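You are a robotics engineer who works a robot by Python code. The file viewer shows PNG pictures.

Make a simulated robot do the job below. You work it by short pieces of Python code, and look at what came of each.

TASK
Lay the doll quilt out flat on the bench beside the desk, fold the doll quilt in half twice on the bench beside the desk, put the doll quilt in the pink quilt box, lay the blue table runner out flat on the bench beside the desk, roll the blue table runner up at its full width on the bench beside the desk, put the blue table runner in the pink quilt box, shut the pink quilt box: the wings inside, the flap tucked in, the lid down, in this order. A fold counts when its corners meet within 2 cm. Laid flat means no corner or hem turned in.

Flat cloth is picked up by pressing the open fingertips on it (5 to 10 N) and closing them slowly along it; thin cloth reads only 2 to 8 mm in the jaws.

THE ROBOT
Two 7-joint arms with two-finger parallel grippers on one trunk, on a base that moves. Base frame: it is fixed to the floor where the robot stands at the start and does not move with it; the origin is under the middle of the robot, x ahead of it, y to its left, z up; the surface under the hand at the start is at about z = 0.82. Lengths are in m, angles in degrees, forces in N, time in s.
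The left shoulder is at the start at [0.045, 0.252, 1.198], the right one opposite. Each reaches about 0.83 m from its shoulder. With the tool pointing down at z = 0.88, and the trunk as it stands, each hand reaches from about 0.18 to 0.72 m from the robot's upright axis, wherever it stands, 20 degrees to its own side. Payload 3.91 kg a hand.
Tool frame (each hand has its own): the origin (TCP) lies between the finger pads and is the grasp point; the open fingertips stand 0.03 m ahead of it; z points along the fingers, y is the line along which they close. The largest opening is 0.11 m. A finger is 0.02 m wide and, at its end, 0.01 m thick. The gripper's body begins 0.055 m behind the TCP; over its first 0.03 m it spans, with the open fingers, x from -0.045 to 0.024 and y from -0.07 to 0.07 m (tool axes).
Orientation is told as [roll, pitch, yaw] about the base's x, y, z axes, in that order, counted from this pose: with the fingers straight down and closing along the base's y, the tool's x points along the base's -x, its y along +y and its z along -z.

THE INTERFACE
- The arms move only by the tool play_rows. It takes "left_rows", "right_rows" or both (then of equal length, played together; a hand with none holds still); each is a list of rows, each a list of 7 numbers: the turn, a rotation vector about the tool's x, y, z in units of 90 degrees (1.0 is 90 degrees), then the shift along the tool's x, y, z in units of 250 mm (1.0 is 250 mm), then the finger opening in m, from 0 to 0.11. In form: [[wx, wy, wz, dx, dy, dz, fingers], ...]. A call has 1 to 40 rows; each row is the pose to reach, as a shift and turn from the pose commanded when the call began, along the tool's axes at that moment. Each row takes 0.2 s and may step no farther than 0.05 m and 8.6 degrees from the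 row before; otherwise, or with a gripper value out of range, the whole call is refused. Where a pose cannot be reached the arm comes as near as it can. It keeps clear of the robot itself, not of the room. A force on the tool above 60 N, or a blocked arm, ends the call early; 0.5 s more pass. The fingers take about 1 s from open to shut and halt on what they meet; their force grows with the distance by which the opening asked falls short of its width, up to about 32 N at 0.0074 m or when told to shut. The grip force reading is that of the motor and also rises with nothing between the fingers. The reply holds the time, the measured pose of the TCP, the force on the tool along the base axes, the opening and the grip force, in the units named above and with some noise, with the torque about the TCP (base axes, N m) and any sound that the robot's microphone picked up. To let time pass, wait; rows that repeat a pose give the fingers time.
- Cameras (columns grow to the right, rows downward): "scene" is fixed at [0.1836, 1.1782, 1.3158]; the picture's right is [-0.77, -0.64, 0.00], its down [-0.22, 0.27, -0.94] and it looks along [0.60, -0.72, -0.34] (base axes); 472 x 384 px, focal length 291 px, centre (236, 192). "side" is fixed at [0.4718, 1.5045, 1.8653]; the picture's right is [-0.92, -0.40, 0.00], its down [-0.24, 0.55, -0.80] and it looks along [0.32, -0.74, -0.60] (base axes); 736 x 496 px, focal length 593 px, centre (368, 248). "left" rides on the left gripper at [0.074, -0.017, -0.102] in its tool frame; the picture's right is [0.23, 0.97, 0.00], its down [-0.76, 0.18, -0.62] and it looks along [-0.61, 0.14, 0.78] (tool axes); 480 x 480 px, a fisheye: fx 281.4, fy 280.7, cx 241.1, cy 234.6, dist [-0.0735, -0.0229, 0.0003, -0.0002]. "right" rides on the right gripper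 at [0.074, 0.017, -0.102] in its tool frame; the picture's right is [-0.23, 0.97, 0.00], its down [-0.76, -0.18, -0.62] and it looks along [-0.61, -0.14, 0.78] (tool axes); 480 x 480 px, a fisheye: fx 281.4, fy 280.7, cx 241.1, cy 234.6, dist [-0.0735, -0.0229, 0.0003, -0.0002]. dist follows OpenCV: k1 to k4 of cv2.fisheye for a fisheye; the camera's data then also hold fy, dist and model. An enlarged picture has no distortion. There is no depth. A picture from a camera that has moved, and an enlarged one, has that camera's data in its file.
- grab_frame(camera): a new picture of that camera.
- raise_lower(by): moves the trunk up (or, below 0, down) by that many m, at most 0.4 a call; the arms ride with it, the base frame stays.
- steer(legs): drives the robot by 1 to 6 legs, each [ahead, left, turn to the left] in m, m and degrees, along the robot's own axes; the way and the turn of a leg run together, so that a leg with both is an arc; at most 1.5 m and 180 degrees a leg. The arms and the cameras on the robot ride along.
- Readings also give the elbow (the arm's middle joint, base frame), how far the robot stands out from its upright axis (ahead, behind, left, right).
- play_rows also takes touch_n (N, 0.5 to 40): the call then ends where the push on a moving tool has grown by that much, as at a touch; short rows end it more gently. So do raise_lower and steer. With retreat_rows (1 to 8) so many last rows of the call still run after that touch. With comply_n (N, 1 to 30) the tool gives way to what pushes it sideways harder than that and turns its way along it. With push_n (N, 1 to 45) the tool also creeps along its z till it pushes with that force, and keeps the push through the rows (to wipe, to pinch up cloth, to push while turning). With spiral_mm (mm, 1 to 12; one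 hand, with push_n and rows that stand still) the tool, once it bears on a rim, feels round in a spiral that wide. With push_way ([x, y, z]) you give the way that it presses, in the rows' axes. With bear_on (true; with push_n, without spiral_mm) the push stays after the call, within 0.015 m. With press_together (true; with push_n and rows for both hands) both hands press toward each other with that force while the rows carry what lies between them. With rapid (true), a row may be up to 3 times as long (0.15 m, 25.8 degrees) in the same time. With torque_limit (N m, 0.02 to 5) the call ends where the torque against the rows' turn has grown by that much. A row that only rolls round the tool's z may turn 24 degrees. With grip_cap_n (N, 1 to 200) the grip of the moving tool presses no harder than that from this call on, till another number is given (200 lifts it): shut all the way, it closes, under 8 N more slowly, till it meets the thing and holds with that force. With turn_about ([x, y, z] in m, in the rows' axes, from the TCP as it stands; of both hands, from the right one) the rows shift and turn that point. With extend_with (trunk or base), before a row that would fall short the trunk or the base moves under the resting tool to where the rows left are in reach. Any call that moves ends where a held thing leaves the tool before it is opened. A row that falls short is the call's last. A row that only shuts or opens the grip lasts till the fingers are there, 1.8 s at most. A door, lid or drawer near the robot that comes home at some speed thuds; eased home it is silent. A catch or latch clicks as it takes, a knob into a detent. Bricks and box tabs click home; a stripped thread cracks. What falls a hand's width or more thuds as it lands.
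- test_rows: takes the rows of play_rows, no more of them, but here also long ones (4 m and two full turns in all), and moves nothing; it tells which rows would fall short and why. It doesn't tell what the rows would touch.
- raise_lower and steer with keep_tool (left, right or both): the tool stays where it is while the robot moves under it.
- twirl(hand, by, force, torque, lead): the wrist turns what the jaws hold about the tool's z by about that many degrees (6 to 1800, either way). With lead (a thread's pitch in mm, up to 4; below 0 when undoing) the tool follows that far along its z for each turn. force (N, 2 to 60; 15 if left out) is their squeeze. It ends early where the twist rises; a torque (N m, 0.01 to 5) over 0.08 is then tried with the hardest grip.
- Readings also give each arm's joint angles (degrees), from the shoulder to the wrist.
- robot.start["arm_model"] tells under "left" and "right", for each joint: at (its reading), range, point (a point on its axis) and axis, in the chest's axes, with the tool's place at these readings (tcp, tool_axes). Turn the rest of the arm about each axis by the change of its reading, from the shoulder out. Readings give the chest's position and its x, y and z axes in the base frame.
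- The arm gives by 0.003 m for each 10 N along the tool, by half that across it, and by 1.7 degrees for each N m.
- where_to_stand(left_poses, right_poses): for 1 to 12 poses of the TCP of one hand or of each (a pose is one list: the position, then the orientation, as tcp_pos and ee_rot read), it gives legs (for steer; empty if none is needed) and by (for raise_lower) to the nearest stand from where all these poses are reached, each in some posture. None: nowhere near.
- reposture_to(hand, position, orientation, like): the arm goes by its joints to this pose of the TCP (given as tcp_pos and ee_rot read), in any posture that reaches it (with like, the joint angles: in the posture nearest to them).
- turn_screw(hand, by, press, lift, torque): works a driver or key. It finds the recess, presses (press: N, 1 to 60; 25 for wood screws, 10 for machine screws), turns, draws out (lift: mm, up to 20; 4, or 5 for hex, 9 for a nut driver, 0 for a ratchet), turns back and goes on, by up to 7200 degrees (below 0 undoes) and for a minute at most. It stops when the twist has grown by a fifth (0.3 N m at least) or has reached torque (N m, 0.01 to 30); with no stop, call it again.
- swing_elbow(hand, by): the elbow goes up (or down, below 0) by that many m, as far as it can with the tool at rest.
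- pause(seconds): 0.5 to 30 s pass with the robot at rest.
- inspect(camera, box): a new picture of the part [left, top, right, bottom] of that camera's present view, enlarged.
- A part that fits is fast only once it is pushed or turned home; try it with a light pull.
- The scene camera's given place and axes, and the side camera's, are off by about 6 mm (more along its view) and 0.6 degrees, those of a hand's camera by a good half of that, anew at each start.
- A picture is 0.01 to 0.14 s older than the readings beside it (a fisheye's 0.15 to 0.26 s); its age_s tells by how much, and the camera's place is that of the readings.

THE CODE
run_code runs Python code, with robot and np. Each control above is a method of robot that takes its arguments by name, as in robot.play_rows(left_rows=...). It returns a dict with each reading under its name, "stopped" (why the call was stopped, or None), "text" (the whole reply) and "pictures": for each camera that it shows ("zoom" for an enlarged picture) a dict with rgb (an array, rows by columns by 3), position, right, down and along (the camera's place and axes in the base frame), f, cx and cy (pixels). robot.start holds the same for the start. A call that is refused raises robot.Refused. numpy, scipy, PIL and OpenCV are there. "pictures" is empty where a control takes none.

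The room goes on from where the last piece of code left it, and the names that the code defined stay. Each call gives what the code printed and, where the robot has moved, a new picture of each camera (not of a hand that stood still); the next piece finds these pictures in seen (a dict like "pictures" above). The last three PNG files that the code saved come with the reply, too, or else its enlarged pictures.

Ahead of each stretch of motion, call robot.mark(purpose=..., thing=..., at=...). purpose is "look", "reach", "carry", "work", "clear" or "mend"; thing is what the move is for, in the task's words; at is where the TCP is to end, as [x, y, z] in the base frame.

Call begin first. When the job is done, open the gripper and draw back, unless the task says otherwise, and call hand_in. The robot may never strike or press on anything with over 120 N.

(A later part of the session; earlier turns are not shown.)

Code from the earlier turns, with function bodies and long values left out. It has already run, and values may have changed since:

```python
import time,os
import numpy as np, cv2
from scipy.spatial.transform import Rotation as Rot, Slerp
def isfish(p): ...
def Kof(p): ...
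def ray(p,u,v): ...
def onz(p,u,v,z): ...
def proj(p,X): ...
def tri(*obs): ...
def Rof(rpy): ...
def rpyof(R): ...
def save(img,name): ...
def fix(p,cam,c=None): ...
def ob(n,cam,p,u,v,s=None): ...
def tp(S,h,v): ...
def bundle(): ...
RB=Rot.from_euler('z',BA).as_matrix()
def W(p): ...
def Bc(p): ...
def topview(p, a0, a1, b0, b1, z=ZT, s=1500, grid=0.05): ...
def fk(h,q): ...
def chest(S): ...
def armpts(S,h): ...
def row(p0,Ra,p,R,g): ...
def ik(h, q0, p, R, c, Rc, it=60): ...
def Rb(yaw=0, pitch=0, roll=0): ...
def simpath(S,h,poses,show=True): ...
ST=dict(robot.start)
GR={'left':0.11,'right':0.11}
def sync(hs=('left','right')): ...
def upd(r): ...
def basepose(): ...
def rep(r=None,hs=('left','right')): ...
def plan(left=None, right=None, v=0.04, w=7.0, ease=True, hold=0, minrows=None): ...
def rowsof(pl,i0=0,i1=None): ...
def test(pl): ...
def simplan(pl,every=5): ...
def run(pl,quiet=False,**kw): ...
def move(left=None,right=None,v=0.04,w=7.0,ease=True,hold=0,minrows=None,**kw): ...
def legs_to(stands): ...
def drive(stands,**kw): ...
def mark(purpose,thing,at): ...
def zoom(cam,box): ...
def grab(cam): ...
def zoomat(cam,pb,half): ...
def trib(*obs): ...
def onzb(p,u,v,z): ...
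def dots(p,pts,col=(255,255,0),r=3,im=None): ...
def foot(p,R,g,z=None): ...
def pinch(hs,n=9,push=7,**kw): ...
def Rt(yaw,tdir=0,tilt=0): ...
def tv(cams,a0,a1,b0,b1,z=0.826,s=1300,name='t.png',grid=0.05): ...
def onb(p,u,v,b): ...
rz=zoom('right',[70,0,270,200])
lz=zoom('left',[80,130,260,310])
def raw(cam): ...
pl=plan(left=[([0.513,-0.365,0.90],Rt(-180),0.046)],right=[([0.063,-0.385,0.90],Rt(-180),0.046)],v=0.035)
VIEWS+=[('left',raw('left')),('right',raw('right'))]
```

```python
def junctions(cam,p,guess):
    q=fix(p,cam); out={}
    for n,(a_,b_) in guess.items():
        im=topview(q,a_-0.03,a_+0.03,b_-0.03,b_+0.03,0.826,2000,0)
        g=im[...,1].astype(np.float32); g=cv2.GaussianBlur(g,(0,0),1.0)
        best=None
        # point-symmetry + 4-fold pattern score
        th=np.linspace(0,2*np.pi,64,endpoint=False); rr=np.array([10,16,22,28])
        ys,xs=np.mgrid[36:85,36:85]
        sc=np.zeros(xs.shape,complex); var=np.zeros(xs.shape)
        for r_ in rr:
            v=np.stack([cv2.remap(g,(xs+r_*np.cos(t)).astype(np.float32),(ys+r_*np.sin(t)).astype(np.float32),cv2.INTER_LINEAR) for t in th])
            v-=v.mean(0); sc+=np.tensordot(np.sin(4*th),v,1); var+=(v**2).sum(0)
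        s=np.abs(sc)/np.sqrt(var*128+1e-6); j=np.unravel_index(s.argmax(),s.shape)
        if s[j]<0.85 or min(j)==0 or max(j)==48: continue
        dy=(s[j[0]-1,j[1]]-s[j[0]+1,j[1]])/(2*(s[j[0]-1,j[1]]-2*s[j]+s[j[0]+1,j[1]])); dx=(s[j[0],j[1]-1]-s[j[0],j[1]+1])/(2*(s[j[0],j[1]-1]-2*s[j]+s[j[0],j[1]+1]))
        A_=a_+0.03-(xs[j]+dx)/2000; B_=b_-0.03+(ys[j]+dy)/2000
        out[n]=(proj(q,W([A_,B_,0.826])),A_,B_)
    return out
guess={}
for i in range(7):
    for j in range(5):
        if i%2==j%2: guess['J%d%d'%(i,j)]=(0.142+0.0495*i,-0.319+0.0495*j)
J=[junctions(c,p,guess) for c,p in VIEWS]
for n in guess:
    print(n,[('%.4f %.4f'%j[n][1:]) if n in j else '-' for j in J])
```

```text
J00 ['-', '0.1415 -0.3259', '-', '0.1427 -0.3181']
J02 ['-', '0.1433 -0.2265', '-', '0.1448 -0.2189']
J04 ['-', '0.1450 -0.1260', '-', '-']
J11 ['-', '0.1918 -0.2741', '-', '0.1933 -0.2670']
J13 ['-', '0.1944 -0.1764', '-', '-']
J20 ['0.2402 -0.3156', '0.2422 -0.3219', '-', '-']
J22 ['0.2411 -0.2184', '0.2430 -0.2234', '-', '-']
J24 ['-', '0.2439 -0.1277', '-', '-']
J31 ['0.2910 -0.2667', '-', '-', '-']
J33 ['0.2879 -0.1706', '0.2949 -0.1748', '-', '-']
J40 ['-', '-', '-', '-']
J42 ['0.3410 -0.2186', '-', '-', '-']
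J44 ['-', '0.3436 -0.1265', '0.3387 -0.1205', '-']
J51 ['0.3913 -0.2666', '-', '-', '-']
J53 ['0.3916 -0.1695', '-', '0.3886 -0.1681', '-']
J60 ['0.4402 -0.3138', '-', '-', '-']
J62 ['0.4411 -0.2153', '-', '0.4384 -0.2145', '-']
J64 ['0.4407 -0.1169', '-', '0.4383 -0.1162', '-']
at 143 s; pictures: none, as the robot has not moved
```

```python
def settle(s=0.5):
    r=robot.pause(seconds=s); upd(r); return r
print([ (c,p['age_s']) for c,p in VIEWS])
settle(); rep()
V2=[('left',raw('left')),('right',raw('right'))]
J2=[junctions(c,p,guess) for c,p in V2]
for n in guess:
    if any(n in j for j in J2): print(n,[('%.4f %.4f'%j[n][1:]) if n in j else '-' for j in J+J2])
for (c,p) in VIEWS+V2: print(c,Bc(p['position']),p['along']@RB,p['right']@RB)
```

```text
[('left', 0.178), ('right', 0.181), ('left', 0.185), ('right', 0.187)]
t 143.8 base [  0.306   0.302 -89.958] chest [0.3973, 0.6251, 1.0903] out [0.741, 0.308, 0.424, 0.417]
  left p [ 0.5131 -0.3649  0.8987] z [-0.01  0.   -1.  ] y [ 0. -1. -0.] F [-0.7 -0.  -0.1] w 0.0462 gf 0.0 elb [ 0.65 -0.09  1.04] q [ 112   21  -68   56   73 -100  -58]
  right p [ 0.061  -0.3841  0.8999] z [-0.01  0.   -1.  ] y [ 0. -1. -0.] F [-0.  -0.5 -0.3] w 0.0464 gf 0.1 elb [-0.04 -0.09  1.05] q [ 115   21  -71   47 -106   98  -66]
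J00 ['-', '0.1415 -0.3259', '-', '0.1427 -0.3181', '-', '0.1429 -0.3181']
J02 ['-', '0.1433 -0.2265', '-', '0.1448 -0.2189', '-', '0.1450 -0.2185']
J11 ['-', '0.1918 -0.2741', '-', '0.1933 -0.2670', '-', '0.1936 -0.2668']
J44 ['-', '0.3436 -0.1265', '0.3387 -0.1205', '-', '0.3378 -0.1195', '-']
J53 ['0.3916 -0.1695', '-', '0.3886 -0.1681', '-', '0.3883 -0.1675', '-']
J62 ['0.4411 -0.2153', '-', '0.4384 -0.2145', '-', '0.4385 -0.2142', '-']
left [ 0.5677 -0.1927  1.0368] [-0.7854 -0.1376 -0.6034] [ 0.2191 -0.9737 -0.063 ]
right [ 0.1129 -0.2297  1.1194] [-0.3043  0.1455 -0.9413] [-0.213  -0.9736 -0.0817]
left [ 0.5875 -0.3468  1.0005] [-0.6102 -0.1418 -0.7794] [ 0.2298 -0.9732 -0.0029]
right [ 0.1347 -0.4022  1.0022] [-0.6107  0.1415 -0.7792] [-0.2252 -0.9743 -0.0004]
left [ 0.5876 -0.3467  1.0003] [-0.6101 -0.1424 -0.7794] [ 0.2304 -0.9731 -0.0026]
right [ 0.1348 -0.4022  1.0021] [-0.6102  0.1412 -0.7796] [-0.2254 -0.9743  0.    ]
at 144 s; pictures: scene, side
```

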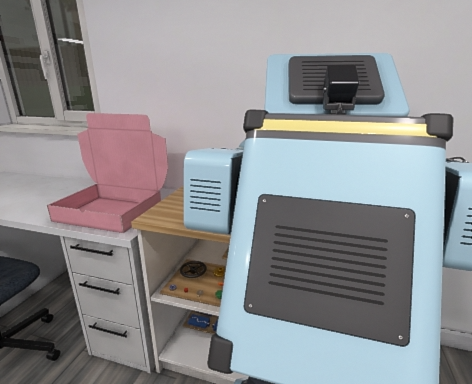

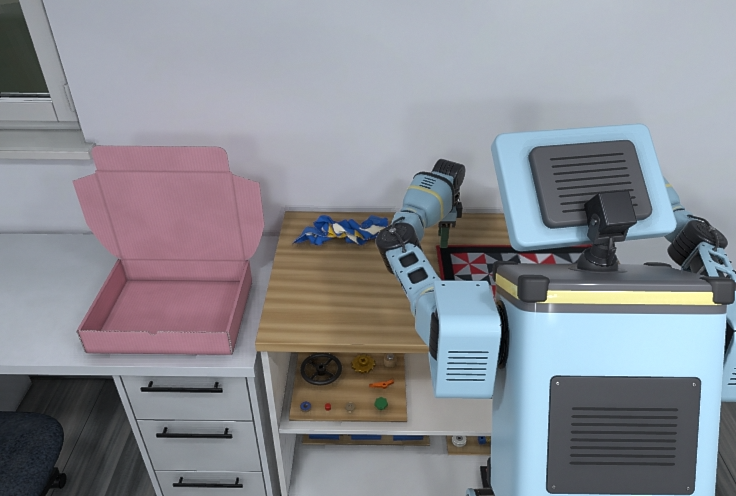

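```python
def pinch(hs,n=8,push=7,lead=3,tail=3,**kw):
    # tiny alternating shift keeps each row at 0.2 s
    rows={}
    for h in hs:
        gs=[GR[h]]*lead+list(np.linspace(GR[h],0,n+1)[1:])+[0]*tail
        rows[h+'_rows']=[[0,0,0,0.0006*(i+1)/len(gs)*0+0.0008*(i%2),0,0,float(g)] for i,g in enumerate(gs)]
    t0=time.time(); r=robot.play_rows(**rows,push_n=push,**kw); upd(r); sync(hs)
    for h in hs: GR[h]=0.0
    rep(r,hs); print('wall',round(time.time()-t0)); return r
r=move(left=[([0.5135,-0.374,0.868],None,0.037),([0.5135,-0.374,0.857],None,0.037)],right=[([0.0625,-0.384,0.868],None,0.037),([0.0625,-0.384,0.857],None,0.037)],v=[0.02,0.008])
r=pinch(['left','right'])
save(np.hstack([zoom('left',[160,100,340,280])['rgb'],zoom('right',[140,100,320,280])['rgb']]),'u.png')
```

```text
>> left joints allow a turn about the tool's z of [110.0, -240.0]
  >> right joints allow a turn about the tool's z of [240.0, -100.0]
  >> stops so far 1
t 145.9 base [  0.306   0.302 -89.958] chest [0.3973, 0.6251, 1.0903] out [0.741, 0.308, 0.411, 0.415]
  left p [ 0.5141 -0.3738  0.8554] z [-0.01 -0.   -1.  ] y [ 0. -1.  0.] F [-0.   1.2 -0.3] w 0.0361 gf 0.0 elb [ 0.64 -0.09  1.02] q [109  19 -69  51  70 -96 -61]
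  right p [ 0.0619 -0.3834  0.856 ] z [-0.01  0.   -1.  ] y [ 0. -1. -0.] F [-1.2  0.5  0. ] w 0.0375 gf 0.0 elb [-0.04 -0.1   1.03] q [ 111   20  -72   46 -107   94  -66]
   (6 rows, wall 4s)
  >> left joints allow a turn about the tool's z of [110.0, -240.0]
  >> right joints allow a turn about the tool's z of [240.0, -100.0]
  >> stops so far 1
t 154.0 base [  0.306   0.302 -89.958] chest [0.3971, 0.626, 1.0899] out [0.74, 0.308, 0.41, 0.416]
  left p [ 0.514  -0.3738  0.8519] z [-0.01 -0.   -1.  ] y [ 0. -1.  0.] F [-0.3  1.9  6.9] w 0.0059 gf 5.7 elb [ 0.64 -0.09  1.02] q [109  19 -68  51  70 -96 -61]
  right p [ 0.0606 -0.3831  0.8542] z [ 0. -0. -1.] y [ 0. -1.  0.] F [0.4 1.7 6.4] w 0.0042 gf 31.9 elb [-0.04 -0.09  1.03] q [ 111   21  -72   46 -107   94  -66]
wall 29
at 154 s; pictures: scene, right, left, side, u.png
```

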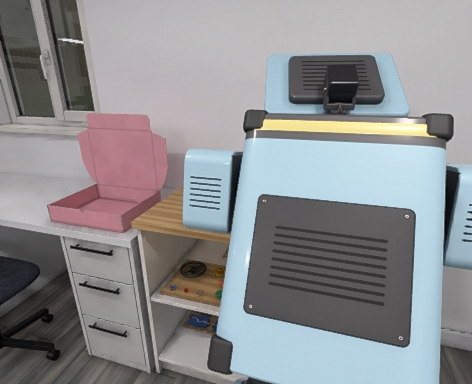

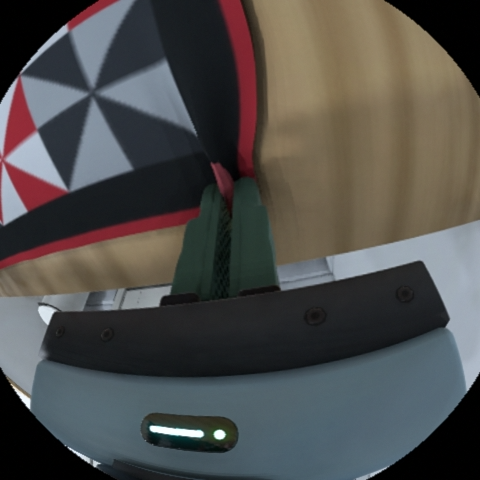

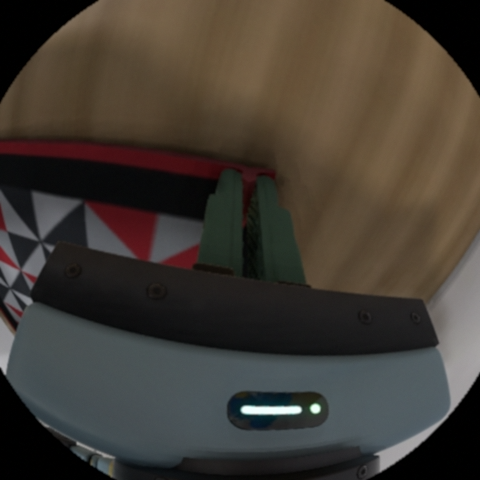

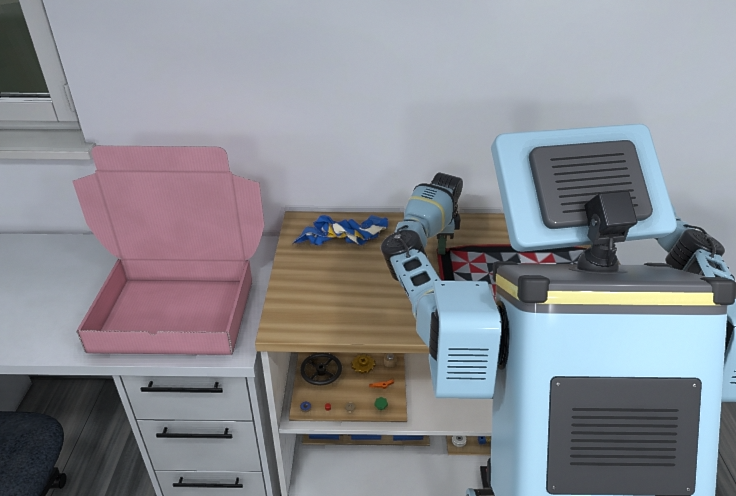

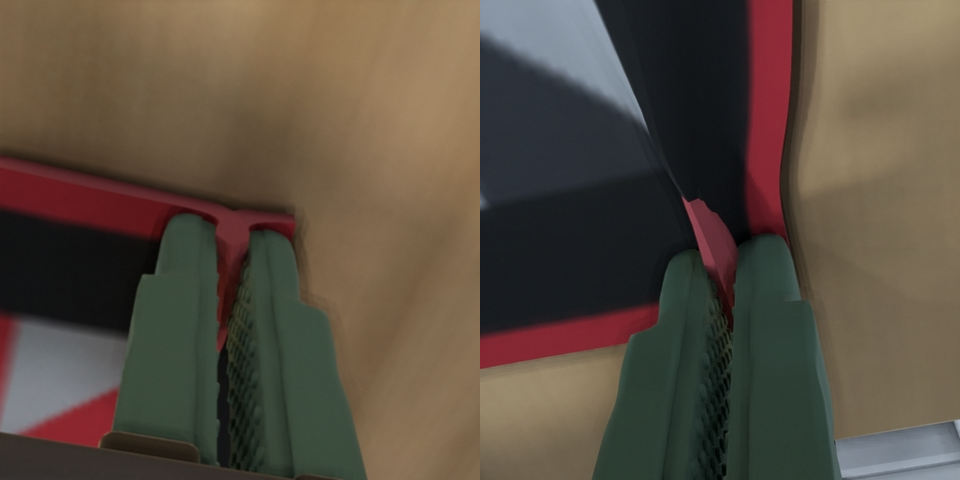

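```python
def tipw(tip,R): # TCP (bench) for a fingertip-centre position
    return np.array(tip,float)-0.03*(RB.T@R)[:,2]
mark('work','doll quilt',[0.511,-0.05,0.865])
def fw(a_,b_,z_,t_):
    R=Rt(-180,-90,t_); return (tipw([a_,b_,z_],R),R,0)
pl=plan(left=[fw(0.514,-0.368,0.845,0),fw(0.513,-0.30,0.905,8),fw(0.512,-0.215,0.94,20)],right=[fw(0.061,-0.377,0.845,0),fw(0.063,-0.305,0.905,8),fw(0.065,-0.218,0.94,20)],v=0.022)
if test(pl): r=run(pl)
r=robot.raise_lower(by=0.14,keep_tool='both'); upd(r); sync(); rep(r)
for t_ in (30,45):
    print(t_,test(plan(left=[fw(0.51,-0.065,0.845,t_)],right=[fw(0.068,-0.068,0.845,t_)])))
```

```text
12 rows: every row is in reach
  >> left joints allow a turn about the tool's z of [150.0, -200.0]
  >> right joints allow a turn about the tool's z of [200.0, -140.0]
  >> stops so far 1
t 156.8 base [  0.306   0.302 -89.958] chest [0.3978, 0.6256, 1.0887] out [0.545, 0.308, 0.545, 0.567]
  left p [ 0.5107 -0.2056  0.9655] z [ 0.   -0.34 -0.94] y [ 0.01 -0.94  0.34] F [ 0.3 -0.9 -0.1] w 0.0057 gf 5.1 elb [ 0.77 -0.02  1.04] q [ 110   46  -63  119   72 -103  -23]
  right p [ 0.0666 -0.2098  0.964 ] z [-0.   -0.33 -0.94] y [-0.   -0.94  0.33] F [-0.8  0.4  0. ] w 0.0039 gf 32.2 elb [-0.19 -0.    1.04] q [ 110   51  -64  119 -106  100  -28]
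   (12 rows, wall 10s)
  >> stops so far 1
t 159.7 base [  0.306   0.302 -89.958] chest [0.3787, 0.6675, 1.2325] out [0.545, 0.28, 0.534, 0.555]
  left p [ 0.5105 -0.2051  0.9643] z [ 0.   -0.34 -0.94] y [ 0.01 -0.94  0.34] F [ 0.9 -0.1  0.3] w 0.0057 gf 5.0 elb [0.77 0.02 1.15] q [ 85  44 -79 108  58 -82 -26]
  right p [ 0.0653 -0.2097  0.9615] z [ 0.   -0.34 -0.94] y [-0.   -0.94  0.34] F [ 0.7  0.  -0.3] w 0.0039 gf 32.7 elb [-0.18  0.04  1.15] q [  85   49  -79  108 -121   80  -30]
7 rows: every row is in reach
30 True
7 rows: right hand would fall short: row 5, 6, 7 (row 5: joint 5 at its end (1 is at the shoulder); short by 0.012 m and 2.0 degrees; another posture of the arm reaches the last pose; with extend_with the robot looks for a place from which the rows are in reach)
45 False
at 160 s; pictures: scene, right, left, side
```

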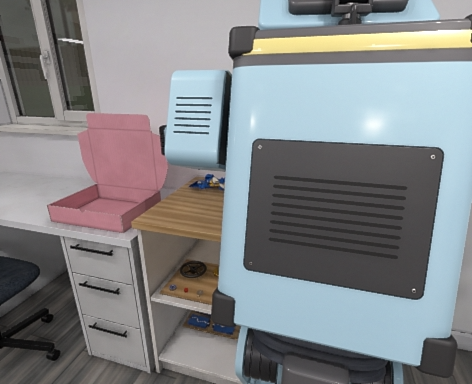

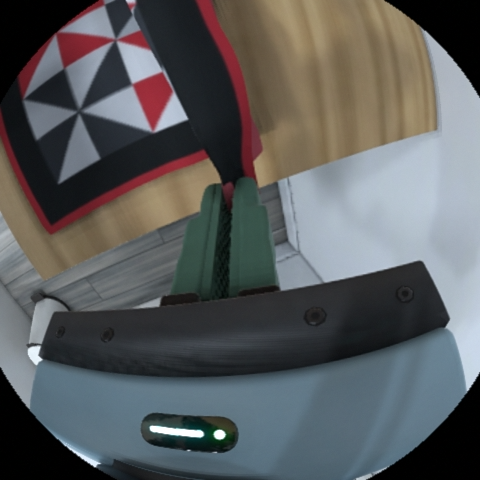

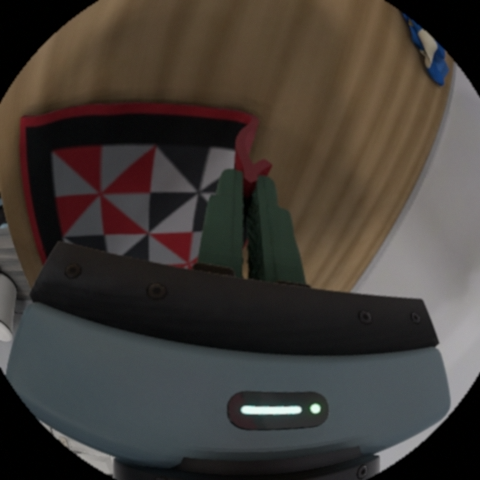

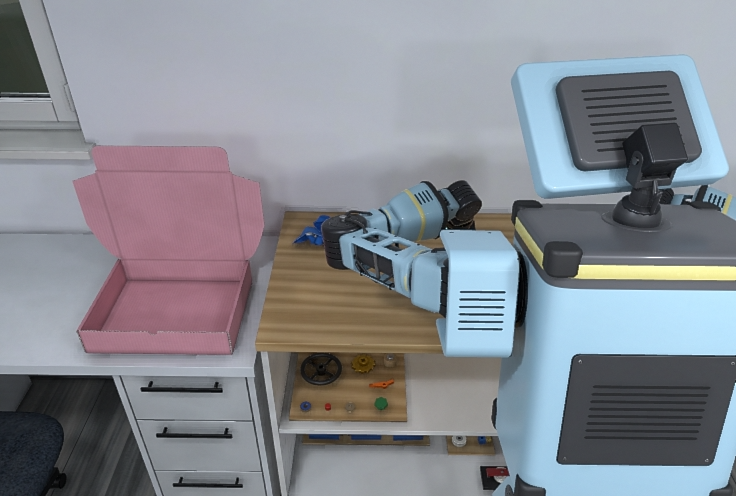

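```python
lf=grab('left'); rt=grab('right')
print('E',onzb(lf,22,117,0.826),'A',onzb(rt,52,234,0.826))
pl=plan(left=[fw(0.512,-0.135,0.905,30),fw(0.5115,-0.08,0.865,36),fw(0.5115,-0.069,0.846,36)],right=[fw(0.064,-0.138,0.905,30),fw(0.0635,-0.084,0.865,36),fw(0.0635,-0.073,0.846,36)],v=[0.022,0.018,0.01])
if test(pl): r=run(pl)
save(np.hstack([zoom('left',[100,50,380,330])['rgb'],zoom('right',[100,50,380,330])['rgb']]),'u.png')
```

```text
E [ 0.5273 -0.0383  0.826 ] A [ 0.0508 -0.0488  0.826 ]
13 rows: right hand would fall short: row 11, 12, 13 (row 11: joint 5 at its end (1 is at the shoulder); short by 0.012 m and 1.0 degrees; another posture of the arm reaches the last pose; with extend_with the robot looks for a place from which the rows are in reach)
at 160 s; pictures: scene, side, u.png
```

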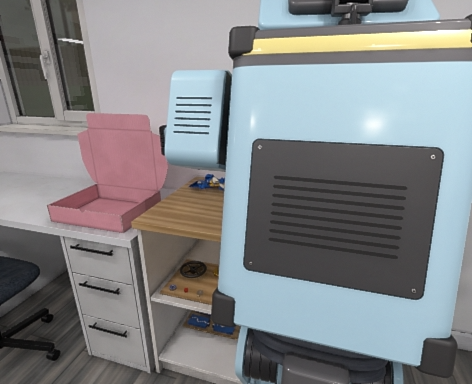

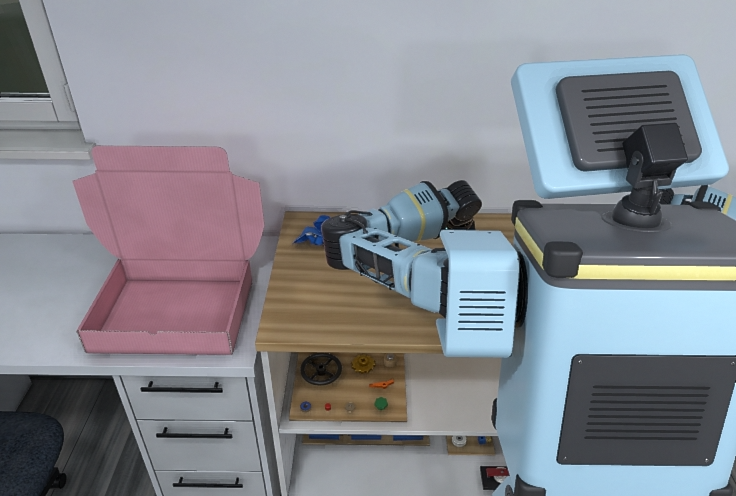

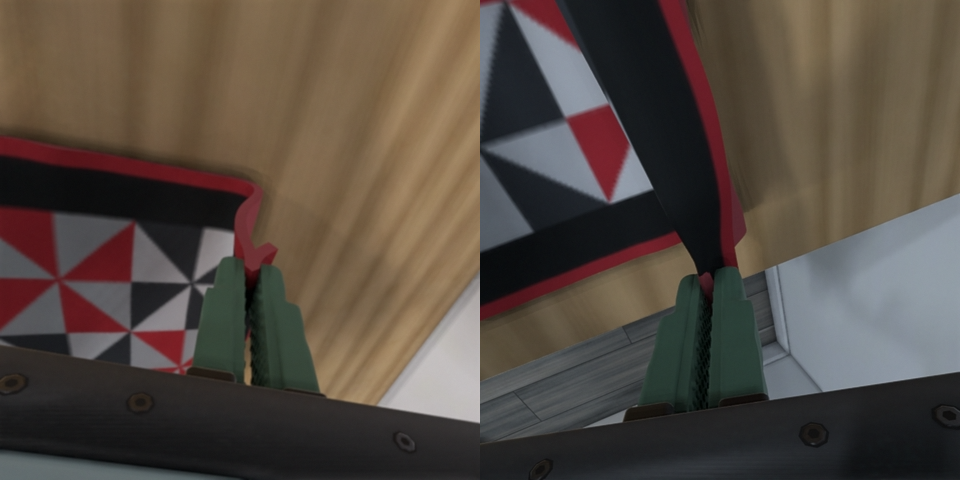

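```python
mark('work','doll quilt',[0.514,-0.066,0.87])
for t_ in (36,33,30):
    pl=plan(left=[fw(0.513,-0.145,0.905,28),fw(0.514,-0.094,0.865,t_),fw(0.514,-0.084,0.846,t_)],right=[fw(0.063,-0.152,0.905,28),fw(0.062,-0.103,0.865,t_),fw(0.062,-0.093,0.846,t_)],v=[0.022,0.018,0.01])
    if test(pl): r=run(pl); print(t_); break
save(np.hstack([zoom('left',[100,50,380,330])['rgb'],zoom('right',[100,50,380,330])['rgb']]),'u.png')
```

```text
12 rows: right hand would fall short: row 11, 12 (row 11: joint 5 at its end (1 is at the shoulder); short by 0.006 m and 0.0 degrees; another posture of the arm reaches the last pose; with extend_with the robot looks for a place from which the rows are in reach)
12 rows: every row is in reach
  >> left joints allow a turn about the tool's z of [210.0, -260.0]
  >> right joints allow a turn about the tool's z of [200.0, -200.0]
  >> stops so far 1
t 162.7 base [  0.306   0.302 -89.958] chest [0.3786, 0.6678, 1.233] out [0.404, 0.28, 0.569, 0.59]
  left p [ 0.5163 -0.0686  0.8725] z [ 0.   -0.54 -0.84] y [ 0.   -0.84  0.54] F [-0.9  0.7 -0.9] w 0.0056 gf 5.2 elb [0.81 0.1  1.09] q [ 66  54 -91 133  18 -79  -3]
  right p [ 0.0625 -0.0767  0.873 ] z [-0.   -0.54 -0.84] y [ 0.   -0.84  0.54] F [-0.1  0.1 -0.5] w 0.0039 gf 32.0 elb [-0.22  0.12  1.1 ] q [  64   60  -88  133 -161   74   -7]
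   (12 rows, wall 11s)
33
at 163 s; pictures: scene, right, left, side, u.png
```

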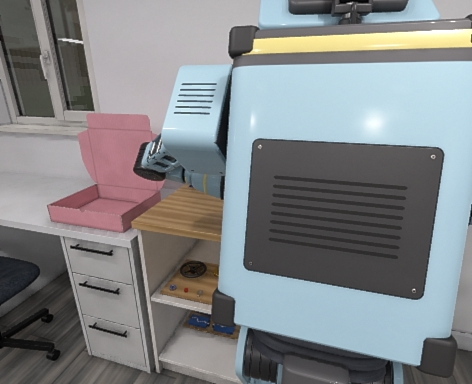

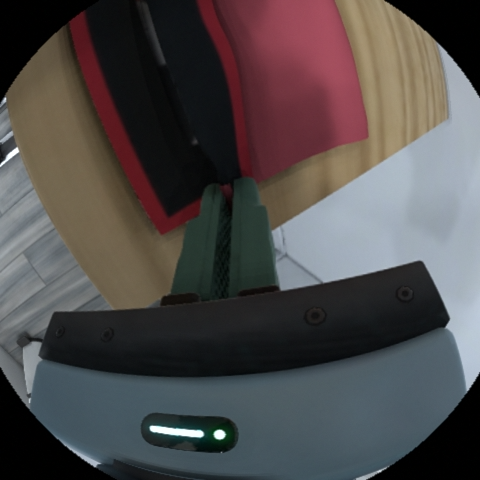

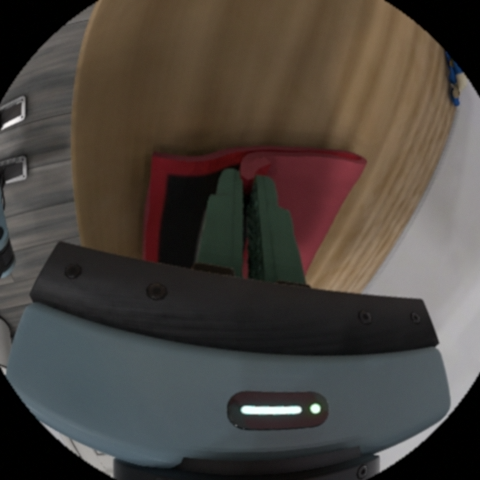

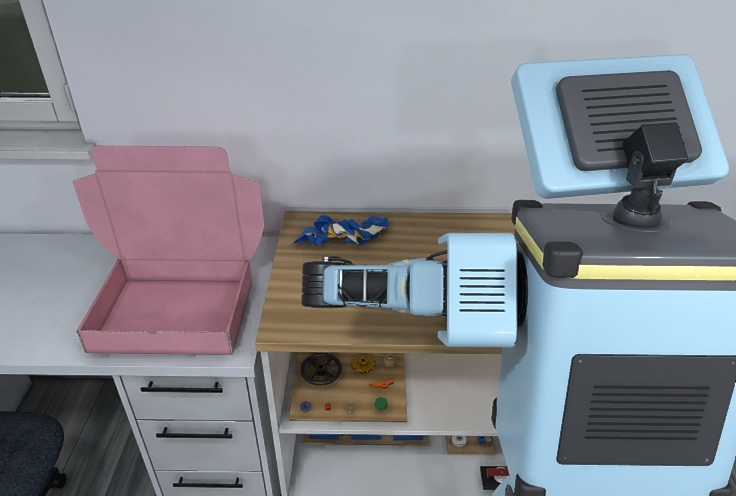

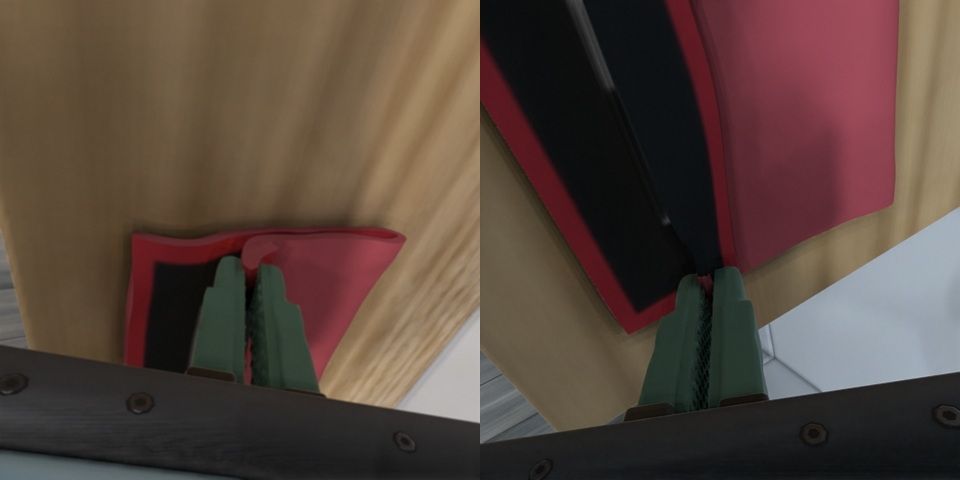

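```python
lf=grab('left'); rt=grab('right')
print('E',onzb(lf,153,153,0.826),'A',onzb(rt,160,235,0.826),'crease',onzb(lf,366,161,0.832),onzb(rt,369,138,0.832))
mark('clear','doll quilt',[0.5,-0.13,0.97])
def fo(a_,b_,z_,t_,g):
    R=Rt(-180,-90,t_); return (tipw([a_,b_,z_],R),R,g)
pl=plan(left=[fo(0.514,-0.084,0.849,32,0.04),fo(0.514,-0.068,0.88,26,0.045),([0.51,-0.12,0.96],Rt(-180,180,5),0.05)],right=[fo(0.062,-0.093,0.849,32,0.04),fo(0.062,-0.077,0.88,26,0.045),([0.055,-0.13,0.96],Rt(-180,0,12),0.05)],v=[0.01,0.012,0.03],minrows=[4,1,1])
if test(pl): r=run(pl)
tv(['left','right'],0.0,0.6,-0.3,0.03,z=0.832,s=1250)
```

```text
E [ 0.5296 -0.037   0.826 ] A [ 0.0507 -0.0476  0.826 ] crease [ 0.5244 -0.2311  0.832 ] [ 0.0443 -0.244   0.832 ]
14 rows: every row is in reach
  >> left joints allow a turn about the tool's z of [140.0, -200.0]
  >> right joints allow a turn about the tool's z of [210.0, -130.0]
  >> stops so far 1
t 166.0 base [  0.306   0.302 -89.958] chest [0.3789, 0.6682, 1.2349] out [0.486, 0.28, 0.553, 0.589]
  left p [ 0.5114 -0.1204  0.9612] z [-0.09 -0.01 -1.  ] y [ 0.   -1.    0.01] F [ 0.6  0.3 -0.1] w 0.049 gf 0.0 elb [0.79 0.04 1.15] q [ 83  49 -77 114  77 -88 -27]
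  right p [ 0.0545 -0.1298  0.9611] z [ 0.21 -0.   -0.98] y [ 0.01 -1.    0.  ] F [-0.2  1.  -0.1] w 0.0494 gf 0.1 elb [-0.21  0.08  1.16] q [ 82  57 -76 111 -96  80 -38]
   (14 rows, wall 9s)
at 166 s; pictures: scene, right, left, side, t.png
```

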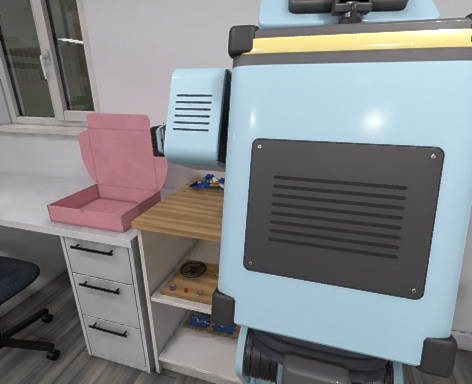

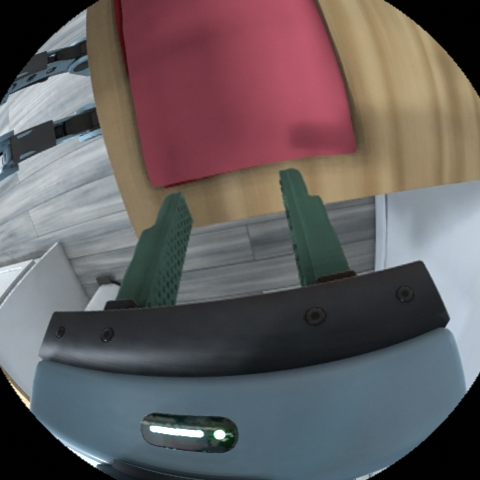

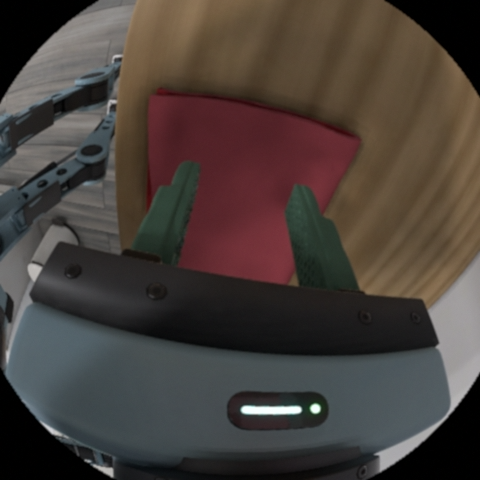

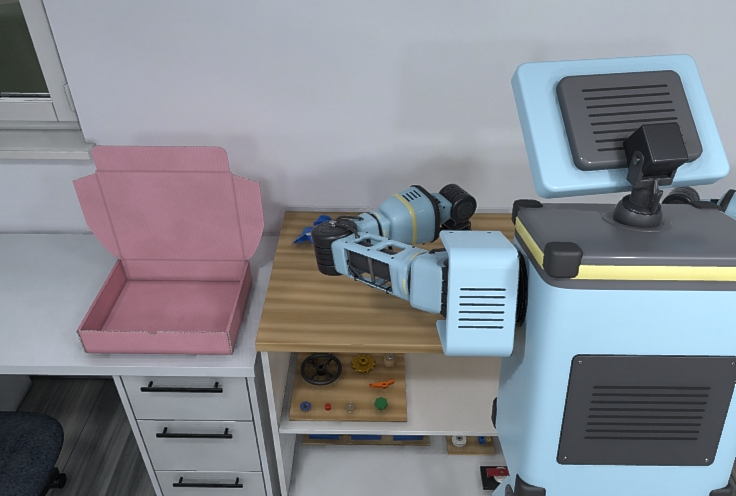

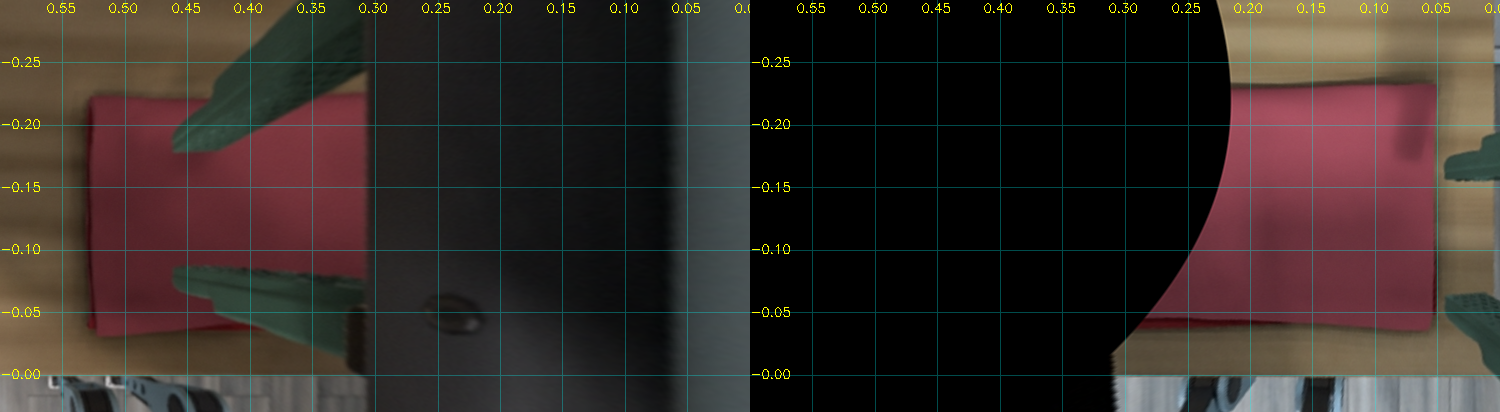

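```python
lz=zoom('left',[125,65,205,145]); rz=zoom('right',[120,140,200,220])
save(np.hstack([lz['rgb'],rz['rgb']]),'u.png')
save(np.hstack([topview(lz,0.48,0.55,-0.08,-0.01,0.832,8000,0.01),topview(rz,0.03,0.10,-0.08,-0.01,0.832,8000,0.01)]),'t.png')
```

```text
at 166 s; pictures: u.png, t.png
```

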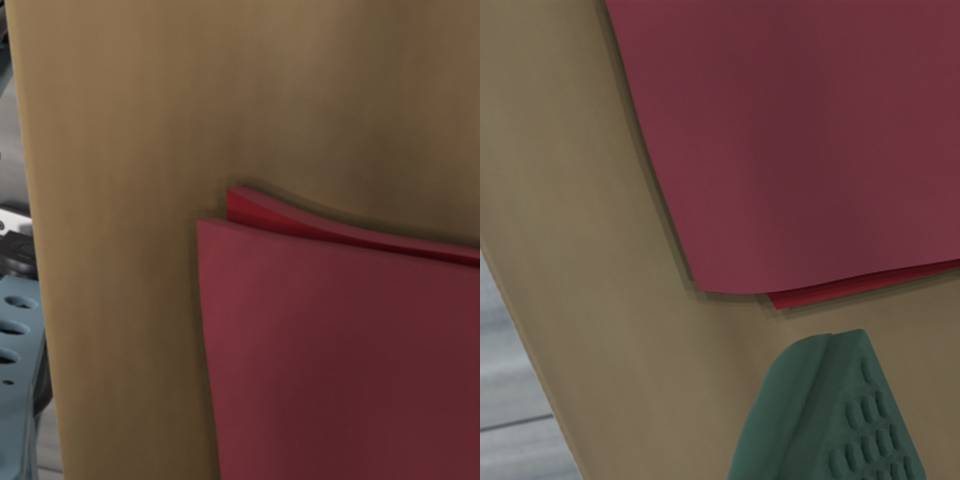

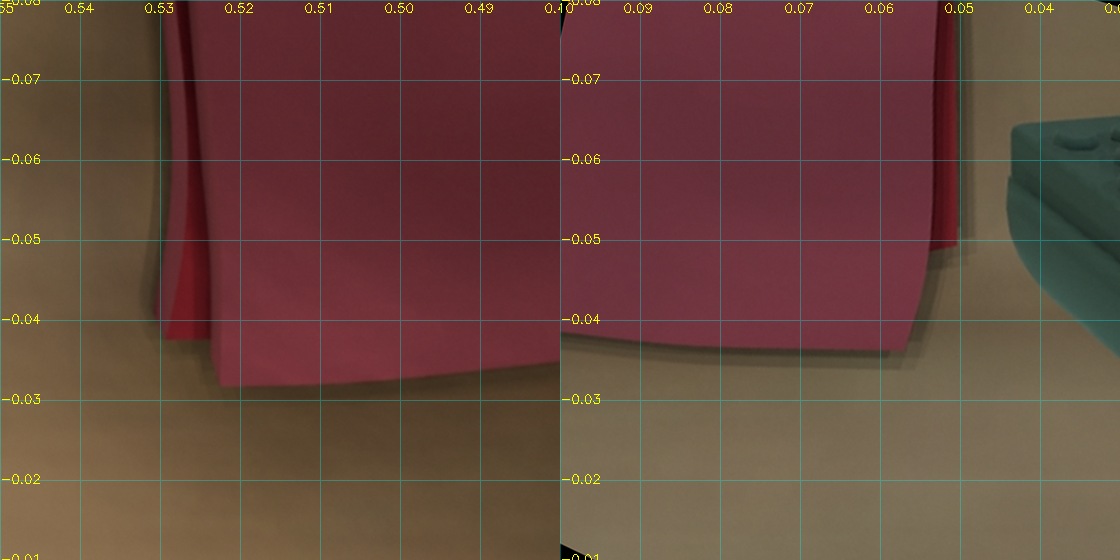

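```python
mark('work','doll quilt',[0.072,-0.125,0.858])
r=move(right=[([0.072,-0.113,0.885],Rt(-180,0,2),0.0),([0.073,-0.113,0.866],Rt(-180),0.0)],v=[0.022,0.01],quiet=True)
r=move(right=[([0.073,-0.113,0.862],None,0.0),([0.071,-0.125,0.862],None,0.0)],v=0.004,minrows=[4,1],push_n=2)
rz=zoom('right',[40,160,180,300]); save(rz['rgb'],'u.png')
save(topview(rz,0.03,0.12,-0.10,-0.01,0.832,6000,0.01),'t.png')
```

```text
>> right joints allow a turn about the tool's z of [230.0, -140.0]
  >> stops so far 1
t 170.4 base [  0.306   0.302 -89.958] chest [0.3781, 0.6692, 1.2339] out [0.481, 0.28, 0.553, 0.546]
  right p [ 0.0719 -0.1249  0.8584] z [-0. -0. -1.] y [ 0. -1.  0.] F [-0.6  1.2  1.1] w 0.0 gf 22.9 elb [-0.17  0.05  1.12] q [  77   48  -86  106 -113   79  -31]
   (10 rows, wall 5s)
at 170 s; pictures: scene, right, side, u.png, t.png
```

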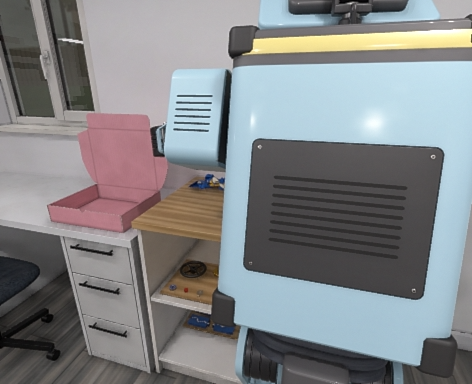

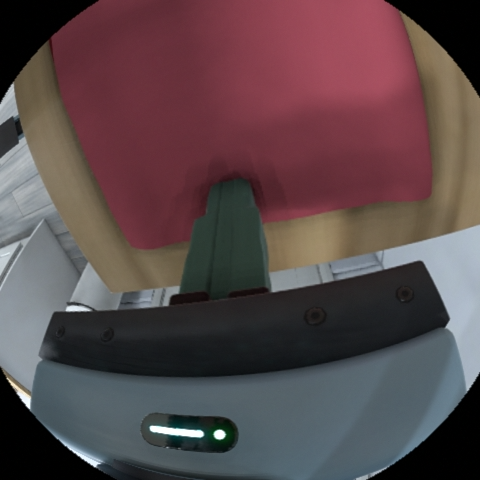

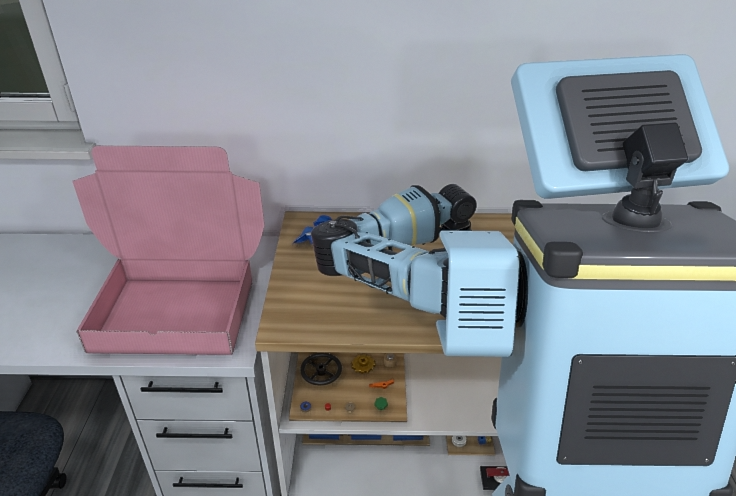

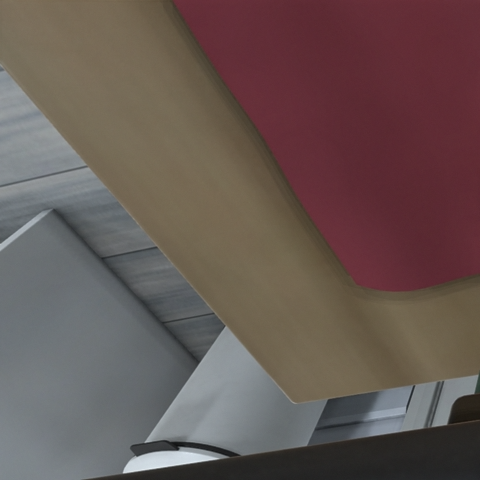

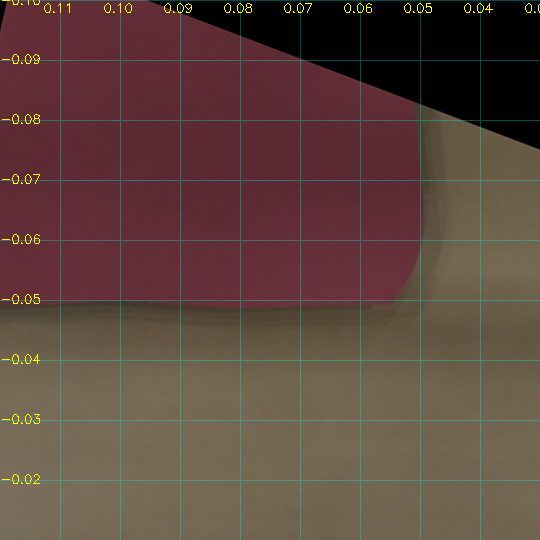

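```python
lib=r'''
TR_Z=[1.0876,1.2016,1.2335]; TR_X=[0.0560,0.0262,0.0085]; TR_P=[31.27,19.83,15.6]
def chest_for(a,b,hd,z):
    def ip(v):
        if z<TR_Z[0]: return v[0]+(z-TR_Z[0])*(v[1]-v[0])/(TR_Z[1]-TR_Z[0])
        return np.interp(z,TR_Z,v)
    Rz=RB@Rot.from_euler('z',hd,degrees=True).as_matrix()
    return W([a,b,0])+Rz@np.array([ip(TR_X),0,z]), Rz@Rot.from_euler('y',ip(TR_P),degrees=True).as_matrix()
def segd(p1,p2,q1,q2):
    s=np.linspace(0,1,12)[:,None]; A=p1+(p2-p1)*s; B=q1+(q2-q1)*s
    return np.linalg.norm(A[:,None]-B[None],axis=2).min()
def simstand(stand,z,paths,q0=None,show=True):
    c,Rc=chest_for(*stand,z); res={}
    for h,ps in paths.items():
        q=np.array(ST[h+'_joint angles'] if not q0 or h not in q0 else q0[h],float); t,Rr,_,_=fk(h,q); pp=Rc@t+c; RR=Rc@Rr; res[h]=[]
        for p,R in ps:
            p=W(p); sl=Slerp([0,1],Rot.from_matrix([RR,R]))
            for s in np.linspace(0,1,11)[1:]: q,e,er,pts=ik(h,q,pp+(p-pp)*s,sl(s).as_matrix(),c,Rc)
            pp,RR=p,R; res[h].append((q,e,er,np.vstack([pts,p])))
            if show: print(' ',h,Bc(p).round(3),'q',q.round(0).astype(int),'err %.3f %.1f'%(e,er),'elb',Bc(pts[3]).round(2),'wr',Bc(pts[5]).round(2))
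    if len(res)==2 and show:
        print('  arm gaps',[round(min(segd(l[3][i],l[3][j],r[3][k],r[3][m]) for i,j in((1,3),(3,5),(5,7)) for k,m in((1,3),(3,5),(5,7))),3) for l,r in zip(res['left'],res['right'])])
    return res
'''
open('lib5.py','w').write(lib); exec(lib)
print(ST['chest axes'], np.degrees(np.arcsin(-ST['chest axes'][0][2])))
for stand in [(0.45,0.295,-135),(0.42,0.295,-125)]:
  for yr,pre in ((-90,[]),(-270,[])):
    print(stand,yr)
    simstand(stand,1.20,{'left':[([0.25,-0.22,0.95],Rt(-250)),([0.085,-0.225,0.857],Rt(-270)),([0.29,-0.22,0.98],Rt(-270,180,18)),([0.485,-0.21,0.875],Rt(-270,180,30))],
      'right':[([0.1,-0.06,0.95],Rt((yr-200)/2)),([0.085,-0.07,0.857],Rt(yr)),([0.29,-0.06,0.98],Rt(yr,180,18)),([0.485,-0.055,0.875],Rt(yr,180,30))]})
```

```text
[[0.3772, -0.8898, -0.2567], [0.9207, 0.3903, 0.0], [0.1002, -0.2363, 0.9665]] 14.874341516484044
(0.45, 0.295, -135) -90
  left [ 0.25 -0.22  0.95] q [ 94  42 -77  98  78 -94 -61] err 0.000 0.0 elb [ 0.56 -0.24  1.12] wr [ 0.25 -0.22  1.14]
  left [ 0.085 -0.225  0.857] q [ 93   8 -82  45  74 -82 -98] err 0.000 0.0 elb [ 0.38 -0.15  1.1 ] wr [ 0.09 -0.22  1.05]
  left [ 0.29 -0.22  0.98] q [ 90  59 -71 115  79 -78 -81] err 0.000 0.0 elb [ 0.66 -0.24  1.14] wr [ 0.35 -0.22  1.16]
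  left [ 0.485 -0.21   0.875] q [  67   97  -83  129   77  -30 -103] err 0.000 0.0 elb [ 0.84 -0.15  1.2 ] wr [ 0.58 -0.21  1.04]
  right [ 0.1  -0.06  0.95] q [ 100   10  -85   82 -101   92  -98] err 0.000 0.0 elb [-0.01  0.23  1.14] wr [ 0.1  -0.06  1.14]
  right [ 0.085 -0.07   0.857] q [  94    7  -93   72 -103   81 -159] err 0.000 0.0 elb [0.   0.22 1.1 ] wr [ 0.08 -0.07  1.05]
  right [ 0.29 -0.06  0.98] q [ 106  -17  -92   85 -104  103 -124] err 0.000 0.0 elb [0.11 0.13 1.17] wr [ 0.35 -0.06  1.16]
  right [ 0.485 -0.055  0.875] q [  55  -23  -88   90 -164  115 -135] err 0.084 18.2 elb [0.23 0.21 0.95] wr [0.47 0.03 1.03]
  arm gaps [np.float64(0.219), np.float64(0.151), np.float64(0.16), np.float64(0.155)]
(0.45, 0.295, -135) -270
  left [ 0.25 -0.22  0.95] q [ 94  42 -77  98  78 -94 -61] err 0.000 0.0 elb [ 0.56 -0.24  1.12] wr [ 0.25 -0.22  1.14]
  left [ 0.085 -0.225  0.857] q [ 93   8 -82  45  74 -82 -98] err 0.000 0.0 elb [ 0.38 -0.15  1.1 ] wr [ 0.09 -0.22  1.05]
  left [ 0.29 -0.22  0.98] q [ 90  59 -71 115  79 -78 -81] err 0.000 0.0 elb [ 0.66 -0.24  1.14] wr [ 0.35 -0.22  1.16]
  left [ 0.485 -0.21   0.875] q [  67   97  -83  129   77  -30 -103] err 0.000 0.0 elb [ 0.84 -0.15  1.2 ] wr [ 0.58 -0.21  1.04]
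  right [ 0.1  -0.06  0.95] q [  95    9  -78   82 -106   97  -10] err 0.000 0.0 elb [-0.01  0.23  1.11] wr [ 0.1  -0.06  1.14]
  right [ 0.085 -0.07   0.857] q [  86    7  -80   72 -114   89   18] err 0.000 0.0 elb [0.02 0.23 1.06] wr [ 0.09 -0.07  1.05]
  right [ 0.29 -0.06  0.98] q [  95  -17  -83   85 -117  114   51] err 0.000 0.0 elb [0.12 0.14 1.12] wr [ 0.35 -0.06  1.16]
  right [ 0.485 -0.055  0.875] q [  55  -23  -88   91 -164  115   46] err 0.082 19.0 elb [0.23 0.21 0.95] wr [0.47 0.03 1.04]
  arm gaps [np.float64(0.219), np.float64(0.151), np.float64(0.16), np.float64(0.155)]
(0.42, 0.295, -125) -90
  left [ 0.25 -0.22  0.95] q [ 95  32 -78  92  78 -94 -66] err 0.000 0.0 elb [ 0.56 -0.21  1.12] wr [ 0.25 -0.22  1.14]
  left [ 0.085 -0.225  0.857] q [  94   -7  -83   30   74  -81 -108] err 0.000 0.0 elb [ 0.36 -0.11  1.11] wr [ 0.09 -0.22  1.05]
  left [ 0.29 -0.22  0.98] q [ 92  49 -73 110  79 -79 -86] err 0.000 0.0 elb [ 0.66 -0.21  1.13] wr [ 0.35 -0.22  1.16]
  left [ 0.485 -0.21   0.875] q [  69   86  -77  123   83  -39 -111] err 0.000 0.0 elb [ 0.85 -0.11  1.16] wr [ 0.58 -0.21  1.04]
  right [ 0.1  -0.06  0.95] q [  98   21  -84   96 -101   93  -86] err 0.000 0.0 elb [-0.07  0.2   1.13] wr [ 0.1  -0.06  1.14]
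  right [ 0.085 -0.07   0.857] q [  94   20  -92   87 -105   81 -146] err 0.000 0.0 elb [-0.06  0.2   1.1 ] wr [ 0.08 -0.07  1.05]
  right [ 0.29 -0.06  0.98] q [ 105  -11  -92   91 -102  106 -114] err 0.000 0.0 elb [0.08 0.09 1.17] wr [ 0.35 -0.06  1.16]
  right [ 0.485 -0.055  0.875] q [  68  -23  -91   87 -145  115 -116] err 0.080 15.4 elb [0.19 0.13 1.  ] wr [0.47 0.01 1.04]
  arm gaps [np.float64(0.219), np.float64(0.143), np.float64(0.16), np.float64(0.155)]
(0.42, 0.295, -125) -270
  left [ 0.25 -0.22  0.95] q [ 95  32 -78  92  78 -94 -66] err 0.000 0.0 elb [ 0.56 -0.21  1.12] wr [ 0.25 -0.22  1.14]
  left [ 0.085 -0.225  0.857] q [  94   -7  -83   30   74  -81 -108] err 0.000 0.0 elb [ 0.36 -0.11  1.11] wr [ 0.09 -0.22  1.05]
  left [ 0.29 -0.22  0.98] q [ 92  49 -73 110  79 -79 -86] err 0.000 0.0 elb [ 0.66 -0.21  1.13] wr [ 0.35 -0.22  1.16]
  left [ 0.485 -0.21   0.875] q [  69   86  -77  123   83  -39 -111] err 0.000 0.0 elb [ 0.85 -0.11  1.16] wr [ 0.58 -0.21  1.04]
  right [ 0.1  -0.06  0.95] q [  93   20  -77   96 -105   98    3] err 0.000 0.0 elb [-0.06  0.2   1.1 ] wr [ 0.1  -0.06  1.14]
  right [ 0.085 -0.07   0.857] q [  84   19  -79   87 -115   91   30] err 0.000 0.0 elb [-0.05  0.21  1.05] wr [ 0.09 -0.07  1.05]
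  right [ 0.29 -0.06  0.98] q [  96  -11  -84   91 -111  115   63] err 0.000 0.0 elb [0.08 0.09 1.12] wr [ 0.35 -0.06  1.16]
  right [ 0.485 -0.055  0.875] q [  68  -23  -91   87 -145  115   64] err 0.080 15.4 elb [0.19 0.13 1.  ] wr [0.47 0.01 1.04]
  arm gaps [np.float64(0.219), np.float64(0.143), np.float64(0.16), np.float64(0.155)]
at 170 s; pictures: none, as the robot has not moved
```

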